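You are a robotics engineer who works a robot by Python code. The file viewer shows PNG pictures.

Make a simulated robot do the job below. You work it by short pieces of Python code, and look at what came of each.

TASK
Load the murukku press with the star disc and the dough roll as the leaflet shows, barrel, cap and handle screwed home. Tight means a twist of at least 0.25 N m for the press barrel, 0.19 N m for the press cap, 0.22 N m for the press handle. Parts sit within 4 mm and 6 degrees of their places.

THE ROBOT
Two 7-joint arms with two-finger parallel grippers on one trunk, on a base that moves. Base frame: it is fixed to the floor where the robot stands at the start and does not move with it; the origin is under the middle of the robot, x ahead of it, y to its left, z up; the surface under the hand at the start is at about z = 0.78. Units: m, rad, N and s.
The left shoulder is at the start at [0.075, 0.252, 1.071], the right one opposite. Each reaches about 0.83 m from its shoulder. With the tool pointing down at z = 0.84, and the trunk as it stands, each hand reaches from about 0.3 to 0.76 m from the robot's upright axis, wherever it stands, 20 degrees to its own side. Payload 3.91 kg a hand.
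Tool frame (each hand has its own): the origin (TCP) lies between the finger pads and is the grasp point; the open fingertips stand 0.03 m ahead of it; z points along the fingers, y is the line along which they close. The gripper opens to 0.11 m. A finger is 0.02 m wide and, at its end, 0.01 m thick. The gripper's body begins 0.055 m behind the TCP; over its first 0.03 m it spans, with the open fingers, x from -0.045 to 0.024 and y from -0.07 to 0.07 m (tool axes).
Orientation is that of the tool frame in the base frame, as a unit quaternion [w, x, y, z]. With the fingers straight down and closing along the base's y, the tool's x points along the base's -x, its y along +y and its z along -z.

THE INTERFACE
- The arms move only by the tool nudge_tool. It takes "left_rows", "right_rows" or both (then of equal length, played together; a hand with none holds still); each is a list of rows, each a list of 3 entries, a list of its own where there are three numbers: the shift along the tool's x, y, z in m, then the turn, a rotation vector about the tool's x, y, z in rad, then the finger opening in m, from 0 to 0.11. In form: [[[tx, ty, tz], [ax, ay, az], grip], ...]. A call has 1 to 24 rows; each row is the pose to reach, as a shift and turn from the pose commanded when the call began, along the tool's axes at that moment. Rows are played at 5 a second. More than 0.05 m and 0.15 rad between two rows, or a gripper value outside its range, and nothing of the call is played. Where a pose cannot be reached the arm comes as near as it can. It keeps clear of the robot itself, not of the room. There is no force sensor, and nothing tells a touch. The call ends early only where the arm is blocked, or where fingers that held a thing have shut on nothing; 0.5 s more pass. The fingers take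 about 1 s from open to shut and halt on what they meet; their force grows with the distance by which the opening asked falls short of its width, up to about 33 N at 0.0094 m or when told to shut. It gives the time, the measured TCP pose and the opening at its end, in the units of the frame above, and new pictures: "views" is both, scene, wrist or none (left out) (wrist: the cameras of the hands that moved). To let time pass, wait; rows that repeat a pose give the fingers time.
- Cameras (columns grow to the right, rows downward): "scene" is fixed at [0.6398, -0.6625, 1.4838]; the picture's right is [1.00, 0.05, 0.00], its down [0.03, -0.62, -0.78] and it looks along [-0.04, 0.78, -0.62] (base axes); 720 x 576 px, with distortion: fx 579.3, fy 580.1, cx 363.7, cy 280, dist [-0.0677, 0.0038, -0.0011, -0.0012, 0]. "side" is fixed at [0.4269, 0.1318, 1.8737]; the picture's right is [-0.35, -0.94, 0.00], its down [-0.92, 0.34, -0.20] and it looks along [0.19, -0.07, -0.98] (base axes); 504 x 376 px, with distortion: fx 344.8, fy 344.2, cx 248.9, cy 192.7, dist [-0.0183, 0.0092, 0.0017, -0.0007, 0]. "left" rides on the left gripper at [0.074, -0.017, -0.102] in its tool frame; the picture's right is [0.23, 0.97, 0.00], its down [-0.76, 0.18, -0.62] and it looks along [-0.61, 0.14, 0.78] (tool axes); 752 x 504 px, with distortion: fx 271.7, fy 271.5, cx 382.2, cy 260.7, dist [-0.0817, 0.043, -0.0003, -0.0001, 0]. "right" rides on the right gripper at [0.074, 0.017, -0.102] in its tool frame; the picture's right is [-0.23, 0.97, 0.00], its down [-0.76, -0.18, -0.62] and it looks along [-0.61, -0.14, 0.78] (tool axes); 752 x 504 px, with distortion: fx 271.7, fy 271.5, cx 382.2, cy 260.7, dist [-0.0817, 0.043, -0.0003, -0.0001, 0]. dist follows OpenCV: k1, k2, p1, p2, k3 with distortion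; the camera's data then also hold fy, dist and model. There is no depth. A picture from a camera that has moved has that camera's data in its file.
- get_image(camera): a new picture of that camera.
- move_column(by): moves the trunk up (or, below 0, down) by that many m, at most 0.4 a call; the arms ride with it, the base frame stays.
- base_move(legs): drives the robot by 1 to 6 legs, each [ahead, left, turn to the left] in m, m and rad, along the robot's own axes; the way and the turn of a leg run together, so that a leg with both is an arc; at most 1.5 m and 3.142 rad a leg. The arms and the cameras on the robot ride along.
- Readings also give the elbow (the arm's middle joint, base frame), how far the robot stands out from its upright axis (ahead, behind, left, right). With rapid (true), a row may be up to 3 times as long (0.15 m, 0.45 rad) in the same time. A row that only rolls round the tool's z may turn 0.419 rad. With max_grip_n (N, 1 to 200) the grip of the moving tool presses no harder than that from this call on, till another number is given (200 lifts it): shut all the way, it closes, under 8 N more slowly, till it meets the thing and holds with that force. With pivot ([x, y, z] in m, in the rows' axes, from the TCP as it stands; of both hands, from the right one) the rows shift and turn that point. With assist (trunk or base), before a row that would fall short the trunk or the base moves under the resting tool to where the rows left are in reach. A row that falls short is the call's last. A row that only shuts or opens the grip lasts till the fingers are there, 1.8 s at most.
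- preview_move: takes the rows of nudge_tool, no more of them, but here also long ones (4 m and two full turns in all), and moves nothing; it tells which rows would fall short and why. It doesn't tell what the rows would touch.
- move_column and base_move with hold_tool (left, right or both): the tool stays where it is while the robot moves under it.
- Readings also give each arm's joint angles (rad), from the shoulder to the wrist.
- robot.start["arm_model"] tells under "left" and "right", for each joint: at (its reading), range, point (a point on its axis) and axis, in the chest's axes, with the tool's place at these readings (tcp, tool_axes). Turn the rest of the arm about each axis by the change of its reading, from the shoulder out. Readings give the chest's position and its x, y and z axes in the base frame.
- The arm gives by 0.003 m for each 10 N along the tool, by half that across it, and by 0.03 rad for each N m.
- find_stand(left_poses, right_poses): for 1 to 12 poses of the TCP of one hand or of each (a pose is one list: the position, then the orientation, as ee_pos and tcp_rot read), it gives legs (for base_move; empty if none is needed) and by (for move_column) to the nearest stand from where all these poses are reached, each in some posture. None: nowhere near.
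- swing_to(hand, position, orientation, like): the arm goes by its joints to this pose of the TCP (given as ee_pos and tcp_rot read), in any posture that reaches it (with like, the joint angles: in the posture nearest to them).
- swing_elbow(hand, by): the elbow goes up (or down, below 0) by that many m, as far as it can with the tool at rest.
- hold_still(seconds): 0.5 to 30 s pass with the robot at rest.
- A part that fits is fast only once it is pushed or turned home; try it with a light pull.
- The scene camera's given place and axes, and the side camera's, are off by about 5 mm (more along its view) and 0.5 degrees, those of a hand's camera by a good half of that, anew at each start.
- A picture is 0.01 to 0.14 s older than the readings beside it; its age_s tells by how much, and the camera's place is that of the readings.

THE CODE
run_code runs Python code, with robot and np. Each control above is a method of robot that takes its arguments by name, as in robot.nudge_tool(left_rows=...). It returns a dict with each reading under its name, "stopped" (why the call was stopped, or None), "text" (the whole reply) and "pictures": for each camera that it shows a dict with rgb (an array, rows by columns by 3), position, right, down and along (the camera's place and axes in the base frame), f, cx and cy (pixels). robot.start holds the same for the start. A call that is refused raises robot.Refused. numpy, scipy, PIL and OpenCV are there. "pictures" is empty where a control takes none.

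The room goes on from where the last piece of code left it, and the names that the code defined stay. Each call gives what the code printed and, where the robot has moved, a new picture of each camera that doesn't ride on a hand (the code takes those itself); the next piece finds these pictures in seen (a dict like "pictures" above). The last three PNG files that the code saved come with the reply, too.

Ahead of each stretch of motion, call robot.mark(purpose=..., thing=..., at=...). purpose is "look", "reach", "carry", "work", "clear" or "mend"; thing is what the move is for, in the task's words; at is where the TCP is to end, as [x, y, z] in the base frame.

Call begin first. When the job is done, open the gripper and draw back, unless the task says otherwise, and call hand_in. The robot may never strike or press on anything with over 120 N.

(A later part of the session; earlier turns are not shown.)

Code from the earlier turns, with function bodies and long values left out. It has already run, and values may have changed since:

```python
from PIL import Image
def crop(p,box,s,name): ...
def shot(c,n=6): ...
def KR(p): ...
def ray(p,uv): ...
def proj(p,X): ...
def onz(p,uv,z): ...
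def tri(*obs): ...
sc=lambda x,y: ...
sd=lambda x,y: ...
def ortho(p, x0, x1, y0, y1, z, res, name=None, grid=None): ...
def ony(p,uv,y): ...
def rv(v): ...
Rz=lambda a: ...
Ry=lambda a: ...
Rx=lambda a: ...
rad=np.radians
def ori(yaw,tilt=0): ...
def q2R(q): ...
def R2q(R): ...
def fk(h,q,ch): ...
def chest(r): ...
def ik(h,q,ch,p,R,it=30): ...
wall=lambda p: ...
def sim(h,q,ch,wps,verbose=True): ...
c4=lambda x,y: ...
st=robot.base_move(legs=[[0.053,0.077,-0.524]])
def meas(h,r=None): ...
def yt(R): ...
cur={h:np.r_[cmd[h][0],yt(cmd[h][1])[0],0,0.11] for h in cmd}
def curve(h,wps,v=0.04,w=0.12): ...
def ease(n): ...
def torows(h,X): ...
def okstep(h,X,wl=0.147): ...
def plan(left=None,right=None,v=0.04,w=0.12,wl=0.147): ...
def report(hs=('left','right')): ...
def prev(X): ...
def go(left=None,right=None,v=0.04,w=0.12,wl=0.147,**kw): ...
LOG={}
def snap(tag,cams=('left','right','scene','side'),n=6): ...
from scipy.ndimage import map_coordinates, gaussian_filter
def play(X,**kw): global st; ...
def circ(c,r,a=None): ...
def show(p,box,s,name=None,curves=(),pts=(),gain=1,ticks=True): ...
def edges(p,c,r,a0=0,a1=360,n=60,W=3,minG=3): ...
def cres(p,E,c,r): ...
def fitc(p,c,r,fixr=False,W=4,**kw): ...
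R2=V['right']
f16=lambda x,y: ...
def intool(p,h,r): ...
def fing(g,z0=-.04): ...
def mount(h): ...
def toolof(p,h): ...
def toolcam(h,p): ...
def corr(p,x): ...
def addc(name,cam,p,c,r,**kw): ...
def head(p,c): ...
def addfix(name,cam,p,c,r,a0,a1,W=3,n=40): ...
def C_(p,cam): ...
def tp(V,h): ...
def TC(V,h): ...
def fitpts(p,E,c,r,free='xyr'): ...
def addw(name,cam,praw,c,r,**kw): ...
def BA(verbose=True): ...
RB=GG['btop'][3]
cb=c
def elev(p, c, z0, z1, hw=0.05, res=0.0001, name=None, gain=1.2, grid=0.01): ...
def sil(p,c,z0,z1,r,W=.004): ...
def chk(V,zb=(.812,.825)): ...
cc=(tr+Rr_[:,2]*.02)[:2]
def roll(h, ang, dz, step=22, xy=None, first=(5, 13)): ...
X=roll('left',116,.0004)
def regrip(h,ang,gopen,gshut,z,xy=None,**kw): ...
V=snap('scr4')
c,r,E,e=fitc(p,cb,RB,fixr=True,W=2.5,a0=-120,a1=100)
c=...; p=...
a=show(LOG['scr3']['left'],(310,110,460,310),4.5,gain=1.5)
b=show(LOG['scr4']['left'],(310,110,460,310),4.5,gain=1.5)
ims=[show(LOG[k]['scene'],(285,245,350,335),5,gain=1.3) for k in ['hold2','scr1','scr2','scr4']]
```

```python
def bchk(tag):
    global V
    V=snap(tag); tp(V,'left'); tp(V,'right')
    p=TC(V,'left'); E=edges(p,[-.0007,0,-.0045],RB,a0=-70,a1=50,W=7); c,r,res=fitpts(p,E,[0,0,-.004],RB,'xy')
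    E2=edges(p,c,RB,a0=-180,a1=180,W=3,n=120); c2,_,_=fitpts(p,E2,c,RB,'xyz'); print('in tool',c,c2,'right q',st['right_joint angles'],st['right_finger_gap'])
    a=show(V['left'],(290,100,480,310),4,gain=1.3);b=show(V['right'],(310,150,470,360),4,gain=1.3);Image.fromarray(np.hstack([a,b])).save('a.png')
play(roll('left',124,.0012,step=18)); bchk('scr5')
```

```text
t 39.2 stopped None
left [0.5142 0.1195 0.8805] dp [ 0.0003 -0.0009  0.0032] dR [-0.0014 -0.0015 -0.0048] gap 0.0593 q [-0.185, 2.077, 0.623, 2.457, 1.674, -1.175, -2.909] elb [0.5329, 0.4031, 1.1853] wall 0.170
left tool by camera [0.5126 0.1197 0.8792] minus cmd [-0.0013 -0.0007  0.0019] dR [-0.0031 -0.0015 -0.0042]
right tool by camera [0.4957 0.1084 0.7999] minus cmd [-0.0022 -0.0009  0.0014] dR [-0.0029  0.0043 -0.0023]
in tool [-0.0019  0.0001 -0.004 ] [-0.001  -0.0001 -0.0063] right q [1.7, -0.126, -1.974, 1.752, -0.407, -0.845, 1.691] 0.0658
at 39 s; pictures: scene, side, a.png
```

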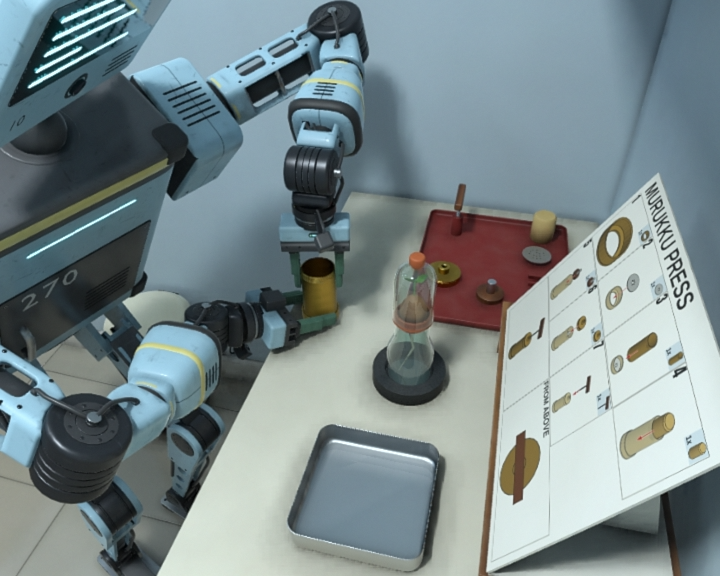

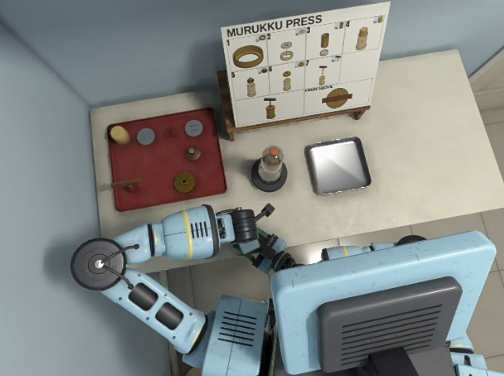

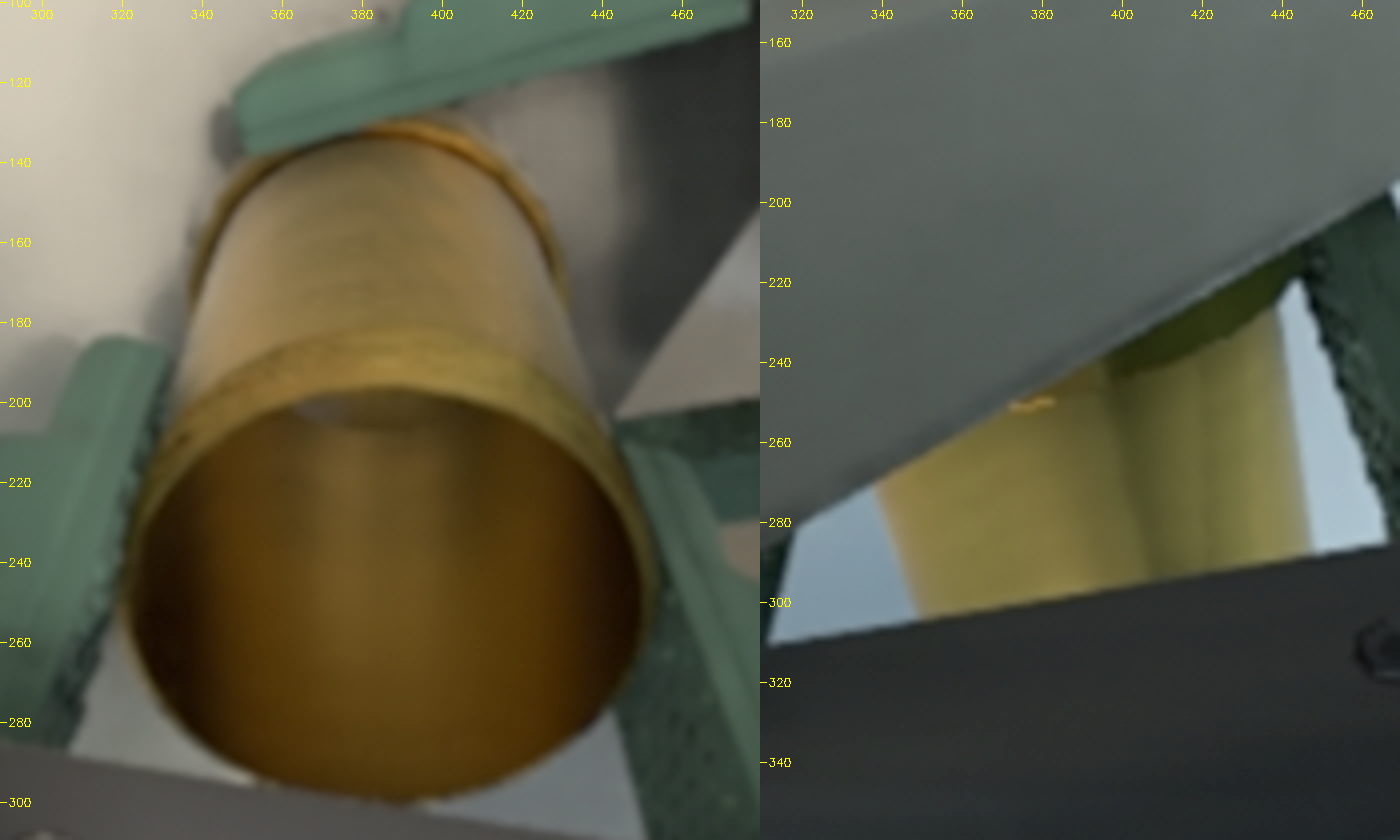

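```python
for k in ['bar4','bar5','bar6','hold1','hold2','scr1','scr2','scr3','scr4','scr5']:
    ps=C_(LOG[k]['scene'],'scene'); _,raw,s,u=elev(ps,[.513,.121],.84,.90,.02)
    m=(s>-.010)&(s<-.001); prof=raw[:,m].mean(1).sum(1); g=np.gradient(gaussian_filter(prof,3)); i=g.argmax(); w=g[i-25:i+26]; ii=i+(w*np.arange(-25,26)).sum()/w.sum()
    s_=LOG[k]['st']; t=toolof(LOG[k]['left'],'left')[0]; f=fk('left',s_['left_joint angles'],chest(s_))[0]
    print(k,'edge z %.4f'%(.90-ii*.0001),'cam',t,'ee',s_['left_ee_pos'],'fk',f)
```

```text
bar4 edge z 0.8876 cam [0.5158 0.1212 0.9055] ee [0.5175, 0.1193, 0.9062] fk [0.5153 0.1199 0.9046]
bar5 edge z 0.8771 cam [0.5123 0.1215 0.8928] ee [0.5134, 0.1192, 0.8936] fk [0.5131 0.1205 0.8934]
bar6 edge z 0.8697 cam [0.5125 0.1216 0.8856] ee [0.5139, 0.1215, 0.886] fk [0.513  0.122  0.8856]
hold1 edge z 0.8687 cam [0.5119 0.1218 0.8845] ee [0.5136, 0.121, 0.8858] fk [0.5129 0.1215 0.8851]
hold2 edge z 0.8686 cam [0.5119 0.1217 0.8845] ee [0.5135, 0.1211, 0.8852] fk [0.5133 0.1214 0.8851]
scr1 edge z 0.8667 cam [0.5144 0.119  0.883 ] ee [0.513, 0.1203, 0.8847] fk [0.5133 0.1217 0.883 ]
scr2 edge z 0.8665 cam [0.5121 0.1208 0.8811] ee [0.5134, 0.1186, 0.8826] fk [0.5136 0.1211 0.8847]
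scr3 edge z 0.8924 cam [0.5129 0.1228 0.8811] ee [0.5129, 0.1219, 0.8808] fk [0.5126 0.122  0.883 ]
scr4 edge z 0.8650 cam [0.5151 0.1205 0.8799] ee [0.5145, 0.1207, 0.881] fk [0.5142 0.1218 0.8826]
scr5 edge z 0.8651 cam [0.5126 0.1197 0.8792] ee [0.5142, 0.1195, 0.8805] fk [0.5136 0.1203 0.8816]
at 39 s; pictures: none, as the robot has not moved
```

```python
regrip('left',330,.072,.045,.8805,xy=[.5140,.1202])
bchk('scr6')
play(roll('left',130,.0022,step=18)); bchk('scr7')
```

```text
Traceback (most recent call last):
  File "code41", line 2, in <module>
    regrip('left',330,.072,.045,.8805,xy=[.5140,.1202])
    ~~~~~~^^^^^^^^^^^^^^^^^^^^^^^^^^^^^^^^^^^^^^^^^^^^^
  File "code37", line 8, in regrip
    play({h:np.vstack([a0,R_,b])},**kw)
    ~~~~^^^^^^^^^^^^^^^^^^^^^^^^^^^^^^^
  File "code11", line 5, in play
    st=robot.nudge_tool(**{h+'_rows':torows(h,X[h]) for h in X},**kw)
Refused: row 2 steps farther than a row can; nothing moved
at 39 s; pictures: scene, side
```

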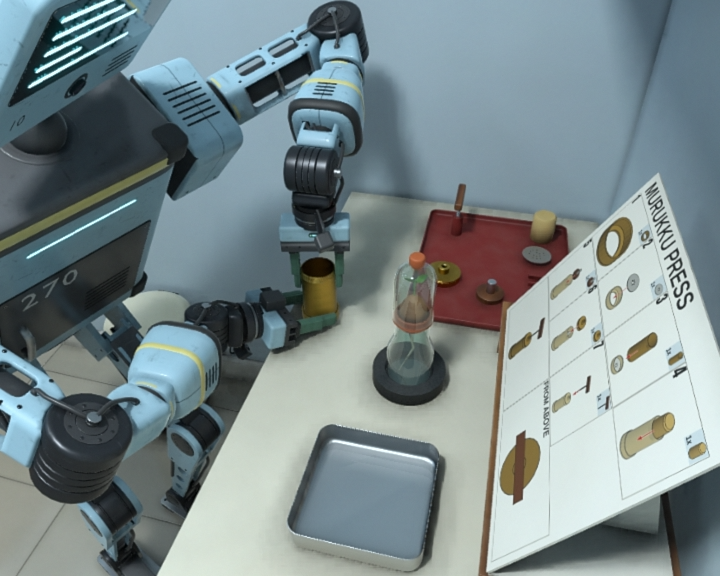

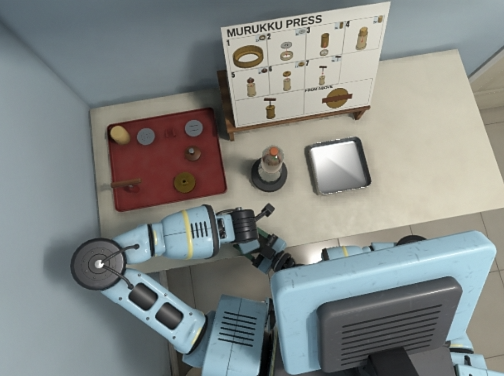

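```python
def regrip(h,ang,gopen,gshut,z,xy=None,**kw):
    a=cur[h].copy(); a[2]=z; a[5]=gopen
    if xy is not None: a[:2]=xy
    sv=cur[h].copy(); cur[h]=a; R_=roll(h,-ang,0,step=23,first=(8,))[h]; cur[h]=sv
    b=R_[-1].copy(); b[5]=gshut
    a0=sv.copy(); a0[5]=gopen
    play({h:np.vstack([a0,R_,b])},**kw)
regrip('left',330,.072,.045,.8805,xy=[.5140,.1202])
bchk('scr6')
play(roll('left',144,.0022,step=18)); bchk('scr7')
```

```text
t 44.1 stopped None
left [0.5137 0.1216 0.88  ] dp [-0.0003  0.0014 -0.0005] dR [ 0.0011 -0.0017  0.0002] gap 0.0588 q [-0.003, 2.258, 0.377, 2.457, 1.751, -0.958, 2.815] elb [0.5177, 0.3749, 1.2421] wall 0.200
left tool by camera [0.5127 0.1203 0.8811] minus cmd [-0.0013  0.0001  0.0006] dR [ 0.0002  0.0015 -0.0011]
right tool by camera [0.4991 0.1098 0.8018] minus cmd [0.0011 0.0005 0.0033] dR [-0.004   0.0063 -0.0032]
in tool [-0.0016  0.     -0.004 ] [-0.0011  0.     -0.0055] right q [1.698, -0.127, -1.974, 1.749, -0.407, -0.843, 1.693] 0.0658
t 46.4 stopped None
left [0.515  0.1198 0.8798] dp [ 0.001  -0.0004  0.0015] dR [-0.0026 -0.0031  0.0068] gap 0.0594 q [-0.096, 2.149, 0.503, 2.459, 1.698, -1.082, 0.339] elb [0.5268, 0.3937, 1.2108] wall 0.180
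left tool by camera [0.5158 0.1206 0.8801] minus cmd [0.0018 0.0004 0.0018] dR [-0.0002 -0.0015  0.0074]
right tool by camera [0.4977 0.1082 0.8006] minus cmd [-0.0002 -0.001   0.0021] dR [-0.0027  0.0033 -0.0168]
in tool [-0.0001  0.0005 -0.004 ] [ 0.0008  0.0002 -0.0065] right q [1.691, -0.126, -1.974, 1.754, -0.412, -0.862, 1.691] 0.0659
at 46 s; pictures: scene, side, a.png
```

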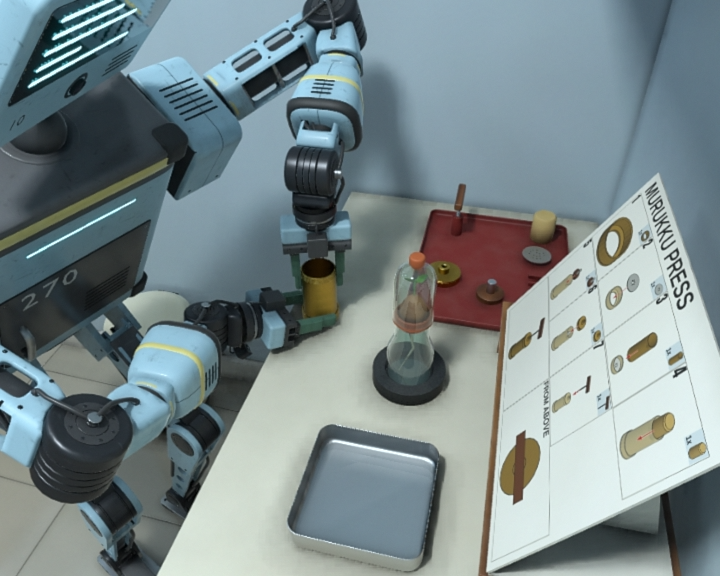

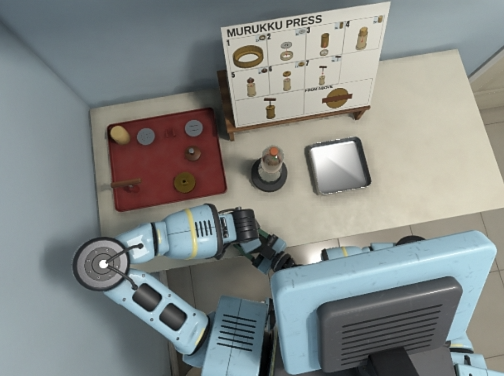

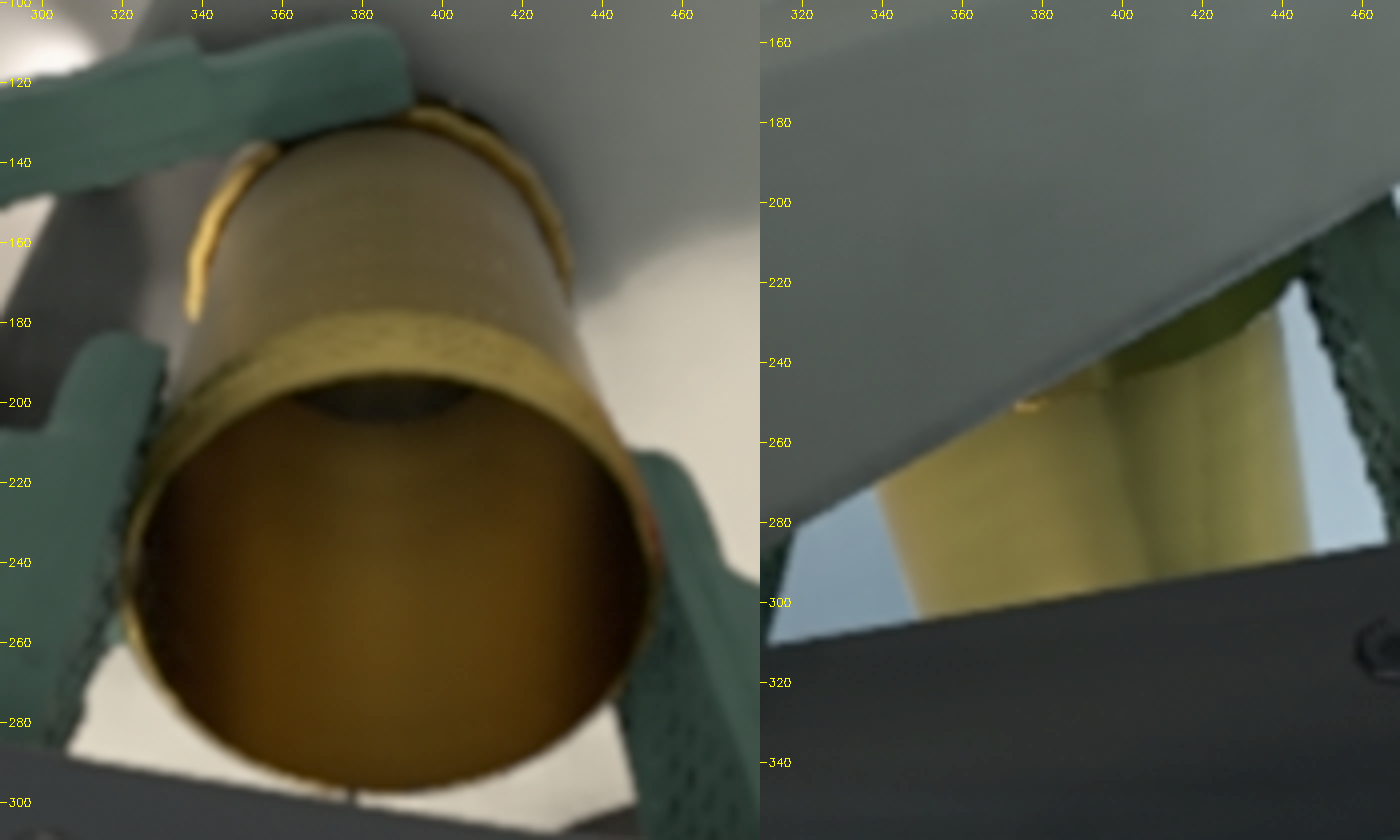

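```python
play(roll('left',20,0,step=5,first=(1,4)),max_grip_n=30); bchk('scr8')
```

```text
t 47.8 stopped None
left [0.5126 0.119  0.8797] dp [-0.0014 -0.0012  0.0014] dR [-0.0002 -0.0028  0.016 ] gap 0.059 q [-0.124, 2.131, 0.534, 2.457, 1.688, -1.105, 0.007] elb [0.5289, 0.3968, 1.2053] wall 0.177
left tool by camera [0.5146 0.1197 0.8794] minus cmd [ 0.0006 -0.0005  0.0011] dR [ 0.0005 -0.0006  0.017 ]
right tool by camera [0.4977 0.1089 0.8005] minus cmd [-0.0003 -0.0004  0.002 ] dR [-0.0041  0.0028 -0.023 ]
in tool [ 0.0005  0.0005 -0.004 ] [ 0.0013  0.0003 -0.0062] right q [1.686, -0.131, -1.974, 1.749, -0.412, -0.867, 1.691] 0.0659
at 48 s; pictures: scene, side, a.png
```

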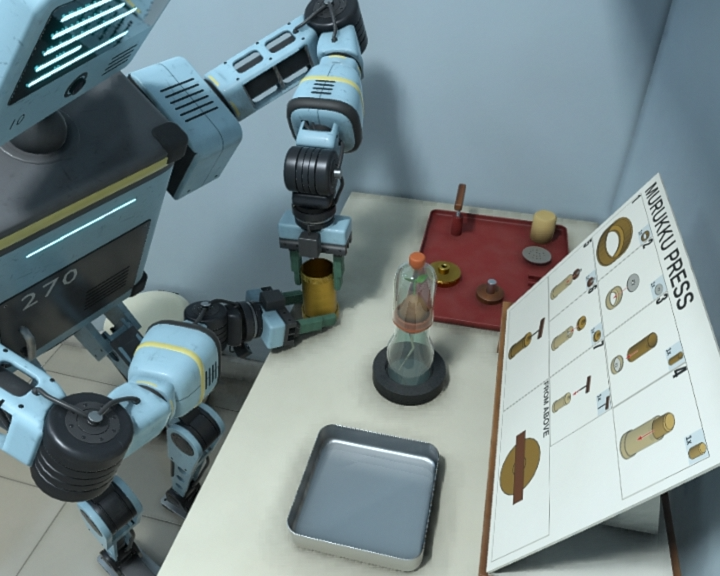

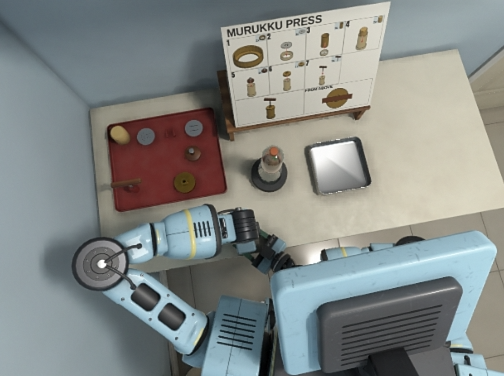

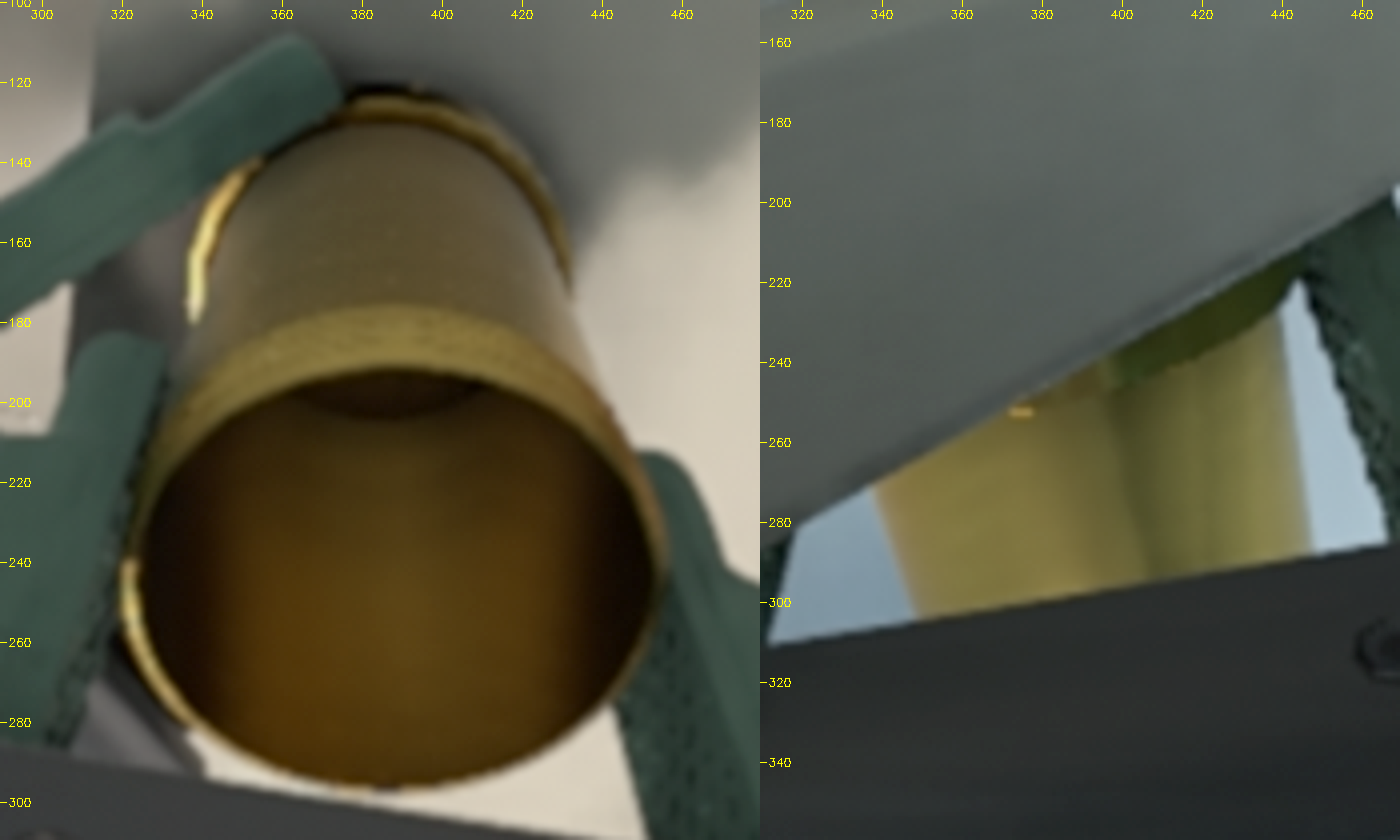

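```python
ps=C_(V['scene'],'scene'); pd=C_(V['side'],'side')
c1=fitc(ps,onz(ps,sc(872,302),.842),.0235,W=2,a0=0,a1=170); c2=fitc(pd,onz(pd,sd(218,298),.842),.0235,W=2,a0=-60,a1=115); print(c1[:2],c2[:2])
print(tri((ps,proj(ps,c1[0])),(pd,proj(pd,c2[0]))))
DG=np.array([.959,.383])
print(sil(ps,DG,.80,.83,.0235), sil(pd,DG,.80,.83,.0235))
a=elev(ps,DG,.75,.88,.05,.0002)[0]; b=elev(C_(LOG['disc5']['right'],'right'),DG,.75,.88,.05,.0002)[0]; c=elev(C_(R2,'right'),DG,.75,.88,.05,.0002)[0]
Image.fromarray(np.hstack([a,c])).save('a.png')
TAU=23; zt=ori(5,TAU)[:,2]; A=np.r_[DG,.842]; G=A-.0176*zt; print(G)
X=plan(left=[[.514,.1202,.915,-98,0,.074],[.56,.125,.95,-85,3,.078],[.78,.22,.955,-30,15,.078],[*(G+[-.02,-.005,.05]),3,TAU,.075],[*(G+[-.008,0,.028]),5,TAU,.075]],w=.14); prev(X)
sim('left',st['left_joint angles'],chest(st),[(str(i),x[:3],ori(*x[3:5])) for i,x in enumerate(X['left'])][1::2]); print(X['left'])
```

```text
(array([0.9576, 0.3834, 0.842 ]), np.float64(0.021364490728147334)) (array([0.9569, 0.3818, 0.842 ]), np.float64(0.022736219243045752))
(array([0.9567, 0.3816, 0.8429]), [0.0003, 0.0003])
(np.float64(-0.0005), np.float64(0.024), array([ 0.956 , -0.2932])) (np.float64(0.0001), np.float64(0.0239), array([ 0.4269, -0.9043]))
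[0.9521 0.3824 0.8582]
18 rows: every row is in reach
1        [-0.    2.1   0.58  2.44  1.84 -1.2  -0.03] elb [0.51 0.41 1.21] wall 0.165 err 0.000
3        [ 0.07  2.03  0.55  2.26  1.9  -1.27  0.02] elb [0.5  0.43 1.2 ] wall 0.144 err 0.000
5        [ 0.08  1.98  0.5   2.1   1.87 -1.26  0.11] elb [0.5  0.45 1.19] wall 0.133 err 0.000
7        [ 0.07  1.95  0.47  1.93  1.83 -1.24  0.2 ] elb [0.5  0.45 1.18] wall 0.128 err 0.000
9        [ 0.03  1.95  0.45  1.74  1.81 -1.19  0.28] elb [0.5  0.45 1.18] wall 0.128 err 0.000
11       [-0.03  1.96  0.44  1.54  1.81 -1.13  0.33] elb [0.51 0.44 1.17] wall 0.131 err 0.000
13       [-0.15  1.97  0.44  1.29  1.83 -1.04  0.33] elb [0.52 0.44 1.16] wall 0.135 err 0.000
15       [-0.4   2.04  0.51  0.96  1.98 -0.95  0.27] elb [0.55 0.41 1.15] wall 0.147 err 0.000
17       [-0.63  2.12  0.59  0.73  2.12 -0.92  0.2 ] elb [0.57 0.38 1.12] wall 0.177 err 0.000
[[  0.514    0.1202   0.8957 -99.5168   0.       0.0611]
 [  0.5158   0.1203   0.922  -96.9236   0.1181   0.0751]
 [  0.5445   0.1231   0.9457 -88.9881   2.0215   0.0777]
 [  0.575    0.1276   0.9508 -80.9787   3.8997   0.078 ]
 [  0.6046   0.1351   0.9521 -73.1777   5.6105   0.078 ]
 [  0.6353   0.1456   0.9532 -65.2598   7.3167   0.078 ]
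 [  0.6666   0.1584   0.9539 -57.3517   9.007    0.078 ]
 [  0.6979   0.1732   0.9545 -49.5801  10.6703   0.078 ]
 [  0.7288   0.1895   0.9548 -42.0718  12.2951   0.078 ]
 [  0.7587   0.2068   0.955  -34.9534  13.8703   0.078 ]
 [  0.7873   0.225    0.9549 -28.3258  15.3995   0.078 ]
 [  0.8156   0.2506   0.9527 -21.8063  17.1229   0.0776]
 [  0.8439   0.2826   0.9475 -15.3997  18.9574   0.077 ]
 [  0.8713   0.3162   0.9397  -9.3328  20.6775   0.0762]
 [  0.8971   0.3469   0.9292  -3.8325  22.0581   0.0755]
 [  0.9207   0.3698   0.9162   0.8743  22.8738   0.0751]
 [  0.9372   0.3798   0.9014   3.8683  23.       0.075 ]
 [  0.9441   0.3824   0.8862   5.      23.       0.075 ]]
at 48 s; pictures: scene, side, a.png
```

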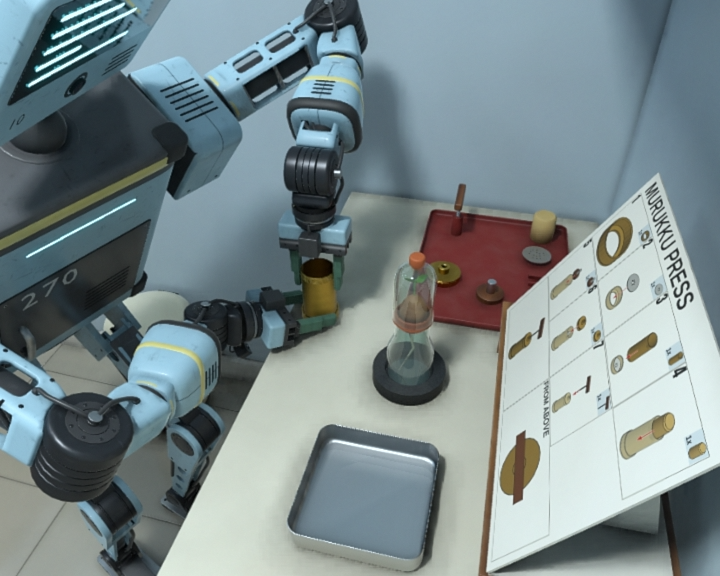

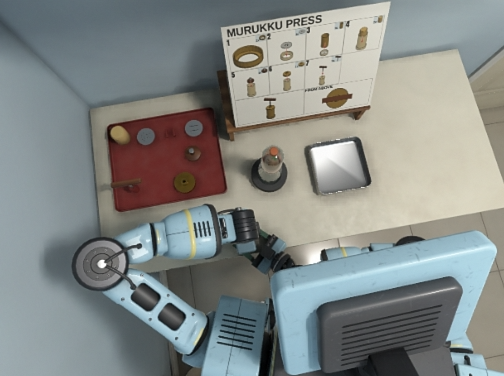

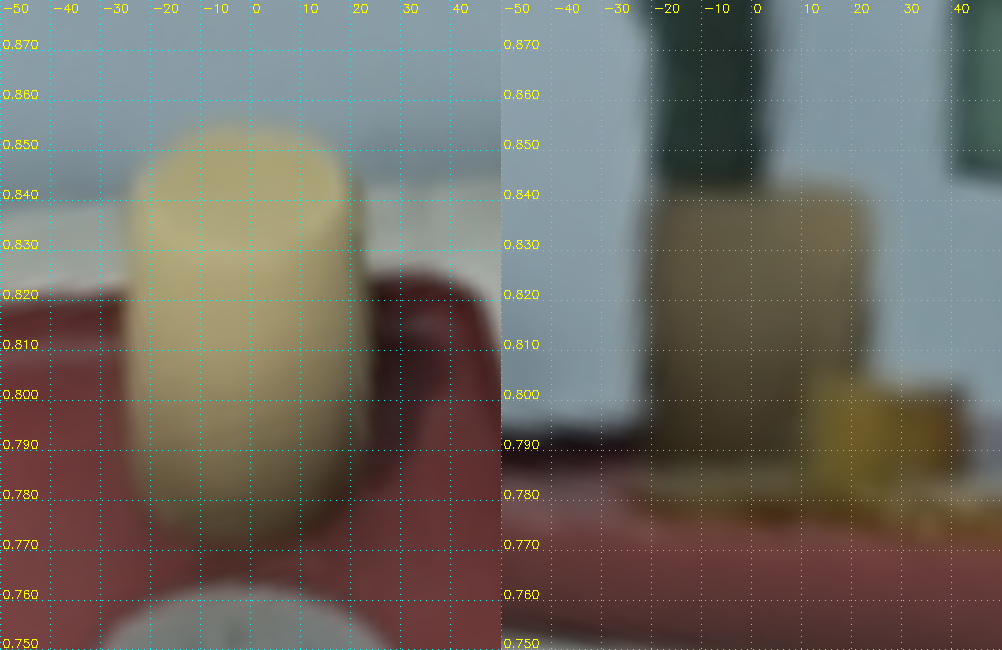

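```python
def opened(h,g,wps,**kw):
    sv=cur[h].copy(); cur[h][5]=g; a=cur[h].copy(); X=plan(**{h:wps},**kw); cur[h]=sv; return {h:np.vstack([a,X[h]])}
DG=np.array([.958,.382]); G=np.r_[DG,.842]-.0176*zt
X=opened('left',.074,[[.514,.1202,.915,-98,0,.074],[.56,.125,.95,-85,3,.074],[.78,.22,.955,-30,15,.074],[*(G+[-.02,-.005,.05]),3,TAU,.074],[*(G+[-.008,0,.028]),5,TAU,.074]],w=.14)
robot.mark(purpose='reach',thing='dough roll',at=G.tolist())
play(X)
V=snap('d1'); tp(V,'left'); tp(V,'right')
p=C_(V['left'],'left')
show(p,(0,0,752,504),1.6,'a.png');show(p,(290,130,490,300),6,'b.png',[circ([*DG,.843],.022),circ([*DG,.784],.024)]);
```

```text
t 52.3 stopped None
left [0.9447 0.3822 0.8853] dp [ 0.0016  0.0008 -0.0009] dR [ 0.0006  0.0067 -0.0014] gap 0.0744 q [-0.635, 2.126, 0.585, 0.724, 2.133, -0.929, 0.195] elb [0.5679, 0.3731, 1.1211] wall 0.193
left tool by camera [0.944  0.3828 0.8847] minus cmd [ 0.0009  0.0014 -0.0015] dR [0.0015 0.0052 0.    ]
right tool by camera [0.4974 0.1101 0.8006] minus cmd [-0.0005  0.0008  0.0021] dR [-0.0044  0.003  -0.0048]
at 52 s; pictures: scene, side, a.png, b.png
```

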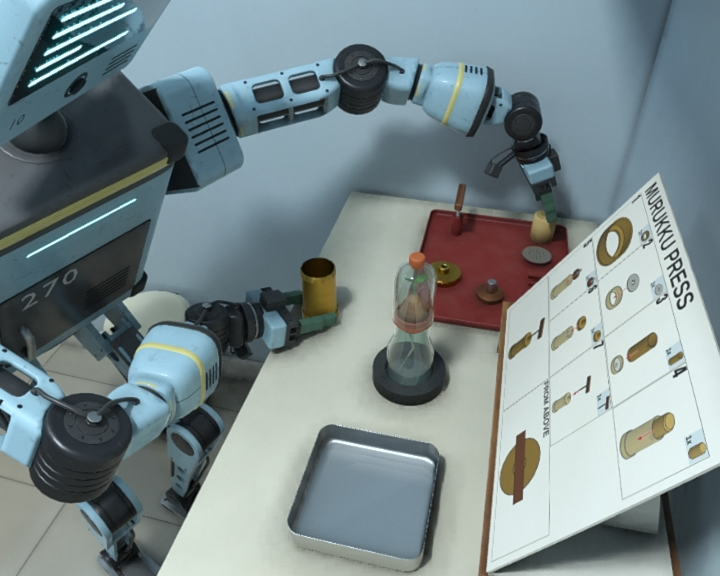

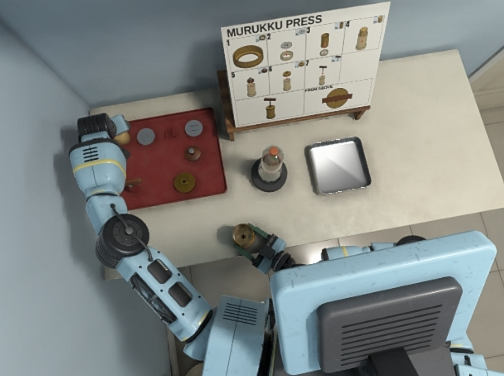

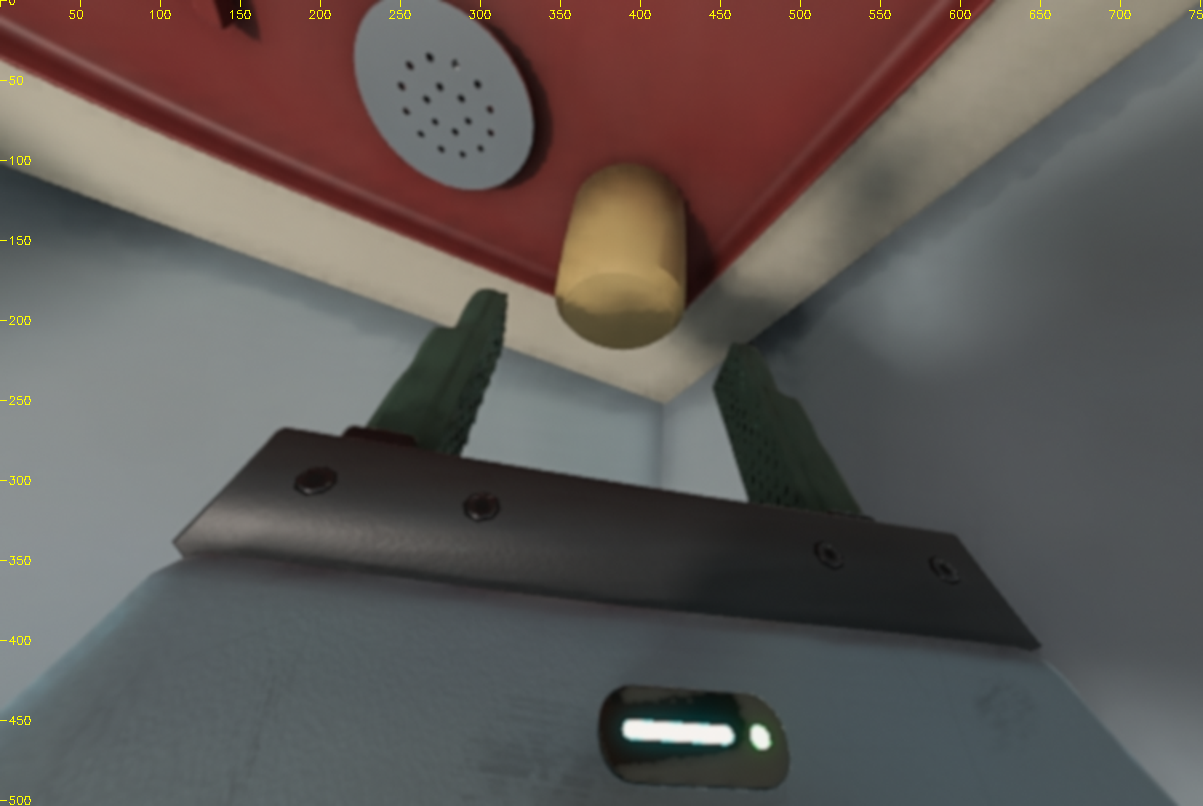

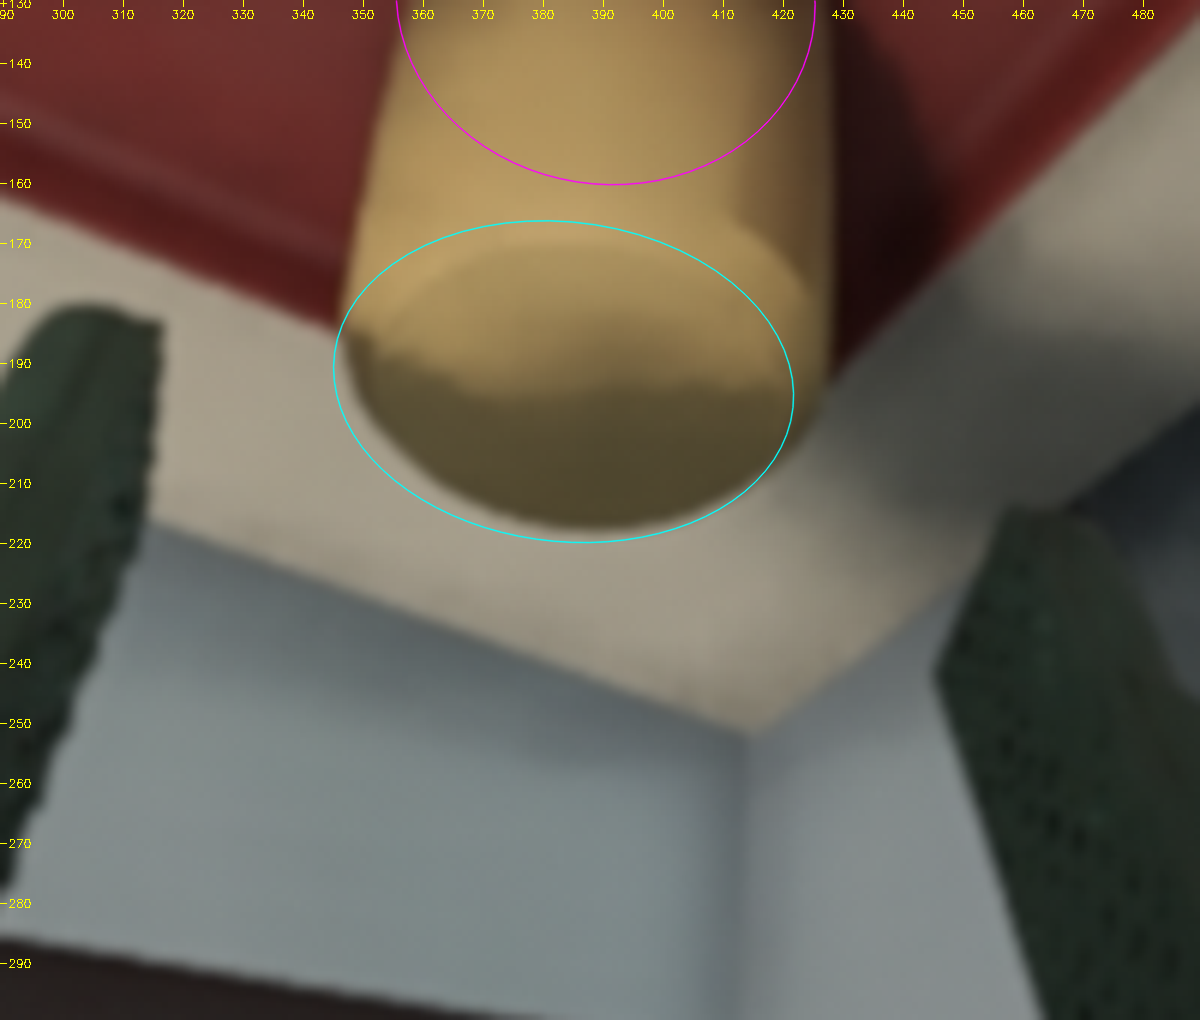

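```python
print(sil(p,DG,.81,.835,.024))
DG=np.array([.957,.3838]); G=np.r_[DG,.840]-.0176*zt-[.001,.0012,-.0013]
X=plan(left=[[*G,5,TAU,.064]],v=.02); a=X['left'][-1].copy(); b=a.copy(); b[5]=.036
X['left']=np.vstack([X['left'],a,b]); prev(X)
play(X,max_grip_n=9)
V=snap('d2'); tp(V,'left')
p=C_(V['left'],'left')
show(p,(290,100,490,300),5,'b.png',[circ([*DG,.843],.022),circ([*DG,.784],.024)]); show(V['scene'],(500,170,580,260),9,'a.png');
```

```text
(np.float64(-0.0018), np.float64(0.0244), array([ 0.2241, -0.9746]))
4 rows: every row is in reach
t 55.0 stopped None
left [0.9514 0.3824 0.8553] dp [ 0.0023  0.0004 -0.0022] dR [ 0.0006  0.0067 -0.0014] gap 0.0469 q [-0.784, 2.162, 0.648, 0.614, 2.21, -0.901, 0.133] elb [0.5752, 0.3604, 1.0968] wall 0.204
left tool by camera [0.9515 0.3834 0.8548] minus cmd [ 0.0024  0.0014 -0.0027] dR [-0.0011  0.0062  0.0002]
at 55 s; pictures: scene, side, b.png, a.png
```

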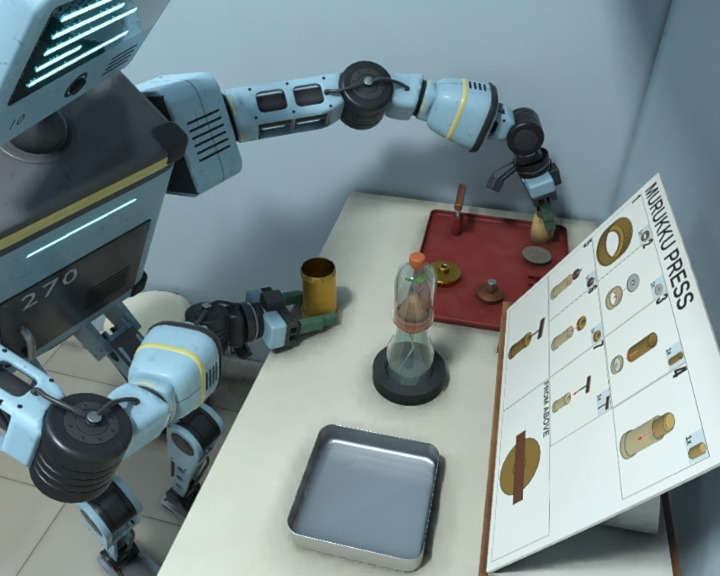

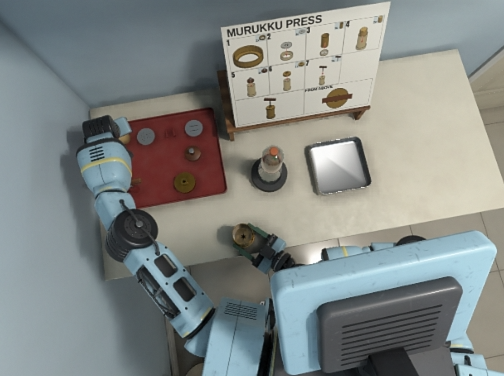

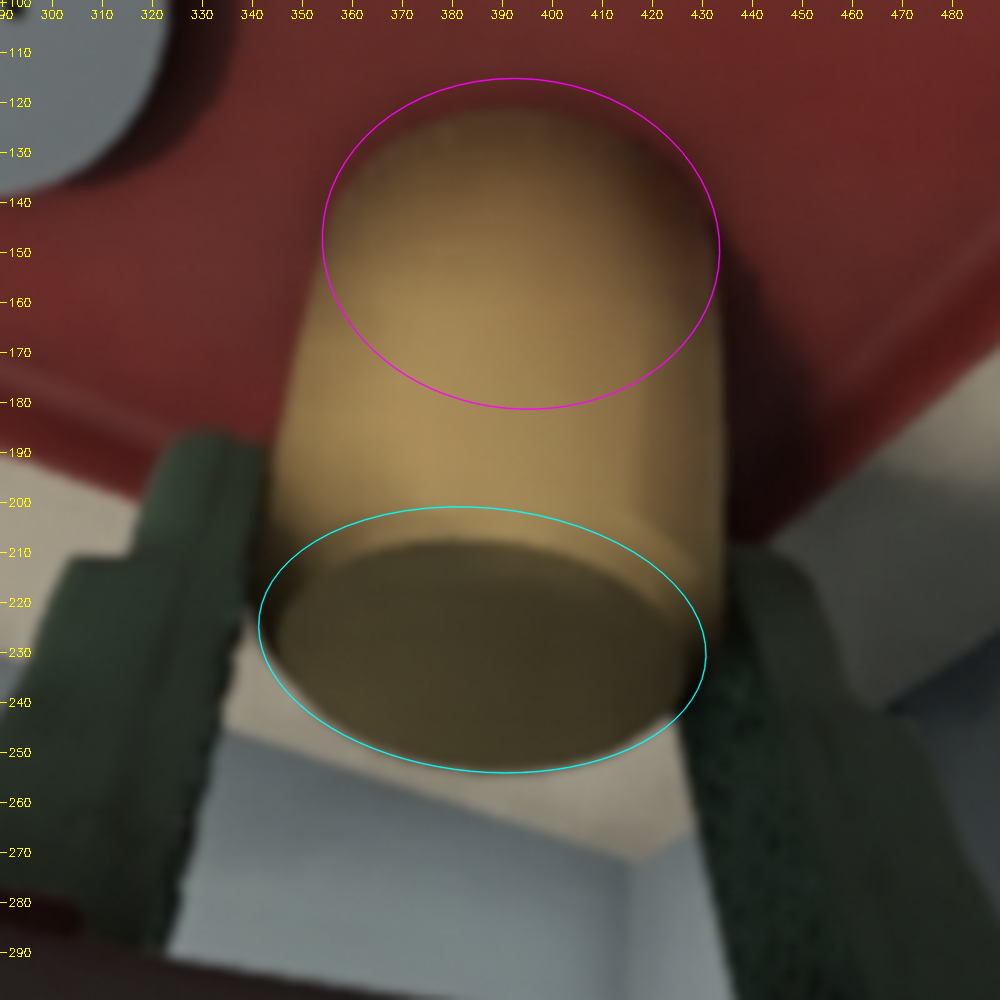

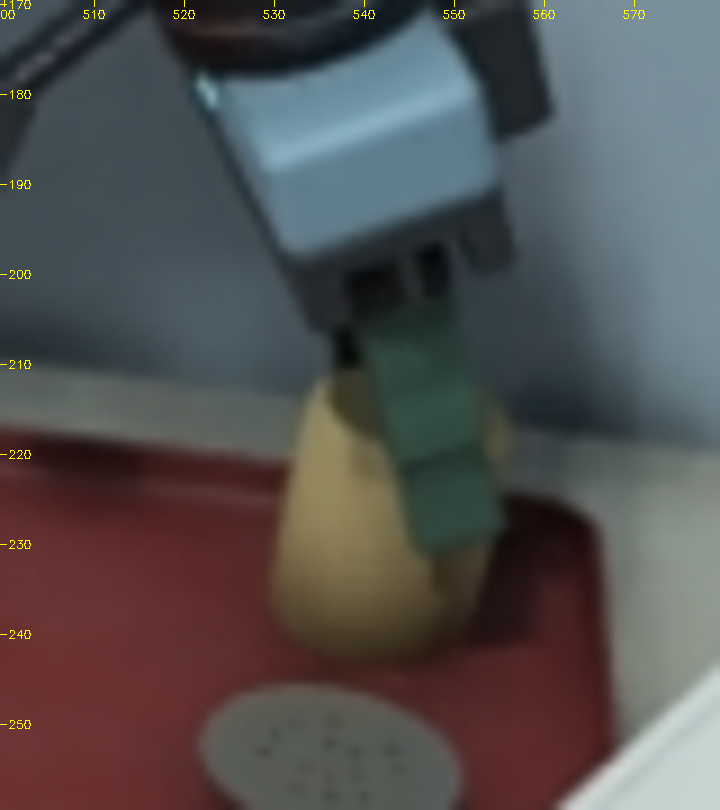

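```python
AX=np.array([.514,.1202]); yd=-145; TD=AX-.0065*np.array([np.cos(rad(yd)),np.sin(rad(yd))])
X=plan(left=[[.945,.378,.89,3,TAU,.036],[.88,.29,.945,-18,22.9,.036],[.73,.17,.985,-68,22.8,.036],[.56,.127,.985,-130,22.65,.036],[*TD,.964,yd,22.65,.036]],w=.14); prev(X)
sim('left',st['left_joint angles'],chest(st),[(str(i),x[:3],ori(*x[3:5])) for i,x in enumerate(X['left'])][1::2]); print(X['left'][:4])
```

```text
21 rows: every row is in reach
1        [-0.57  2.11  0.58  0.78  2.1  -0.94  0.17] elb [0.56 0.38 1.13] wall 0.186 err 0.000
3        [-0.26  2.02  0.5   1.18  1.92 -0.98  0.2 ] elb [0.53 0.42 1.16] wall 0.155 err 0.000
5        [-0.09  1.95  0.5   1.43  1.85 -1.04  0.11] elb [0.51 0.44 1.17] wall 0.136 err 0.000
7        [-0.    1.91  0.52  1.62  1.86 -1.1  -0.03] elb [0.5  0.45 1.16] wall 0.124 err 0.000
9        [ 0.04  1.87  0.56  1.76  1.91 -1.16 -0.21] elb [0.5  0.46 1.16] wall 0.117 err 0.000
11       [ 0.06  1.83  0.59  1.87  1.96 -1.22 -0.41] elb [0.49 0.47 1.15] wall 0.110 err 0.000
13       [ 0.07  1.81  0.62  1.97  2.03 -1.27 -0.61] elb [0.49 0.47 1.14] wall 0.107 err 0.000
15       [ 0.06  1.81  0.65  2.06  2.1  -1.31 -0.8 ] elb [0.49 0.47 1.14] wall 0.106 err 0.000
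17       [ 0.04  1.82  0.68  2.14  2.17 -1.35 -0.99] elb [0.49 0.47 1.15] wall 0.108 err 0.000
19       [ 0.    1.85  0.69  2.24  2.19 -1.35 -1.15] elb [0.5  0.47 1.15] wall 0.111 err 0.000
[[  0.9477   0.3808   0.8753   4.2002  23.       0.036 ]
 [  0.9409   0.3728   0.9      1.3856  22.9964   0.036 ]
 [  0.9212   0.3444   0.9217  -5.0473  22.9637   0.036 ]
 [  0.8954   0.3084   0.9377 -13.0925  22.92     0.036 ]]
at 55 s; pictures: scene, side
```

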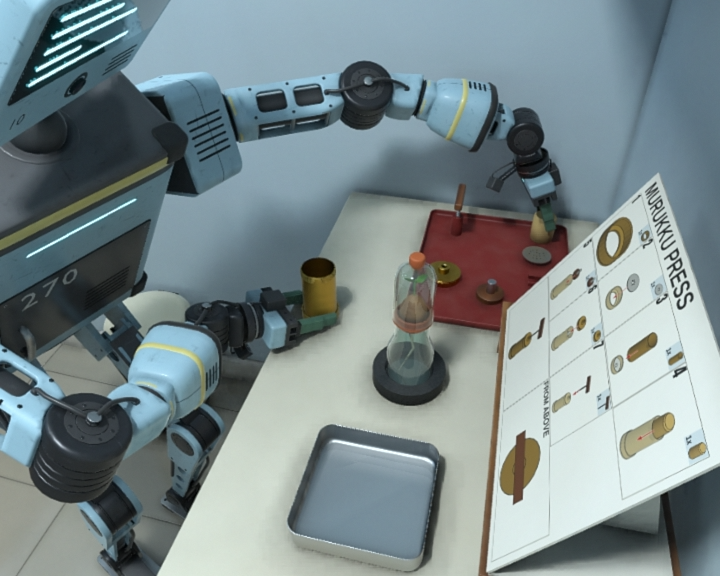

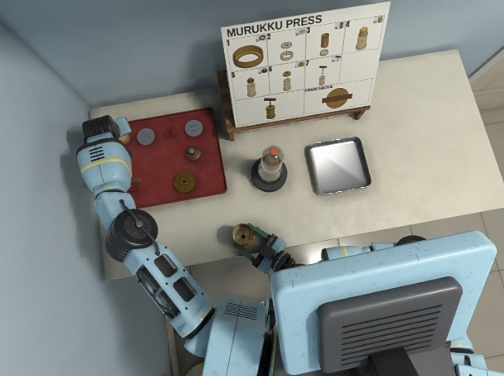

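```python
robot.mark(purpose='carry',thing='dough roll',at=[*TD,.919])
go(left=[[.947,.3808,.878,4.5,TAU,.036]],v=.015)
V=snap('d3',('left',),3)
pa,pb=TC(LOG['d2'],'left'),TC(V,'left')
def col(p): return np.gradient(gaussian_filter(p['rgb'][:,380:392].astype(float).mean(1),(1,0)),axis=0)
ea,eb=[[lo+np.linalg.norm(col(q)[lo:hi],axis=1).argmax() for lo,hi in((110,140),(240,270))] for q in(pa,pb)]; print(ea,eb)
if st['left_finger_gap']>.044 and abs(ea[1]-eb[1])<=2:
    go(left=[[.935,.365,.91,0,TAU,.036],[.88,.29,.945,-18,22.9,.036],[.73,.17,.985,-68,22.8,.036],[.56,.127,.985,-130,22.65,.036],[*TD,.964,yd,22.65,.036]],w=.14)
    V=snap('d4'); tp(V,'left')
    show(V['scene'],(270,190,370,330),7,'a.png')
show(V['left'],(290,70,490,290),4.5,'b.png',gain=1.2);
```

```text
t 55.9 stopped None
left [0.9473 0.3804 0.8753] dp [ 0.0003 -0.0004 -0.0027] dR [ 0.0018 -0.0035  0.0034] gap 0.0469 q [-0.675, 2.133, 0.607, 0.702, 2.145, -0.913, 0.175] elb [0.5715, 0.3714, 1.1145] wall 0.194
[np.int64(122), np.int64(254)] [np.int64(122), np.int64(254)]
t 60.4 stopped None
left [0.5194 0.1225 0.9641] dp [ 0.0001 -0.0014  0.0001] dR [-0.0007  0.0013 -0.0016] gap 0.0469 q [-0.003, 1.855, 0.682, 2.264, 2.192, -1.34, -1.19] elb [0.4972, 0.4624, 1.1521] wall 0.118
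left tool by camera [0.5192 0.1217 0.9643] minus cmd [-0.0001 -0.0023  0.0003] dR [-0.0006 -0.0006 -0.0013]
at 60 s; pictures: scene, side, a.png, b.png
```

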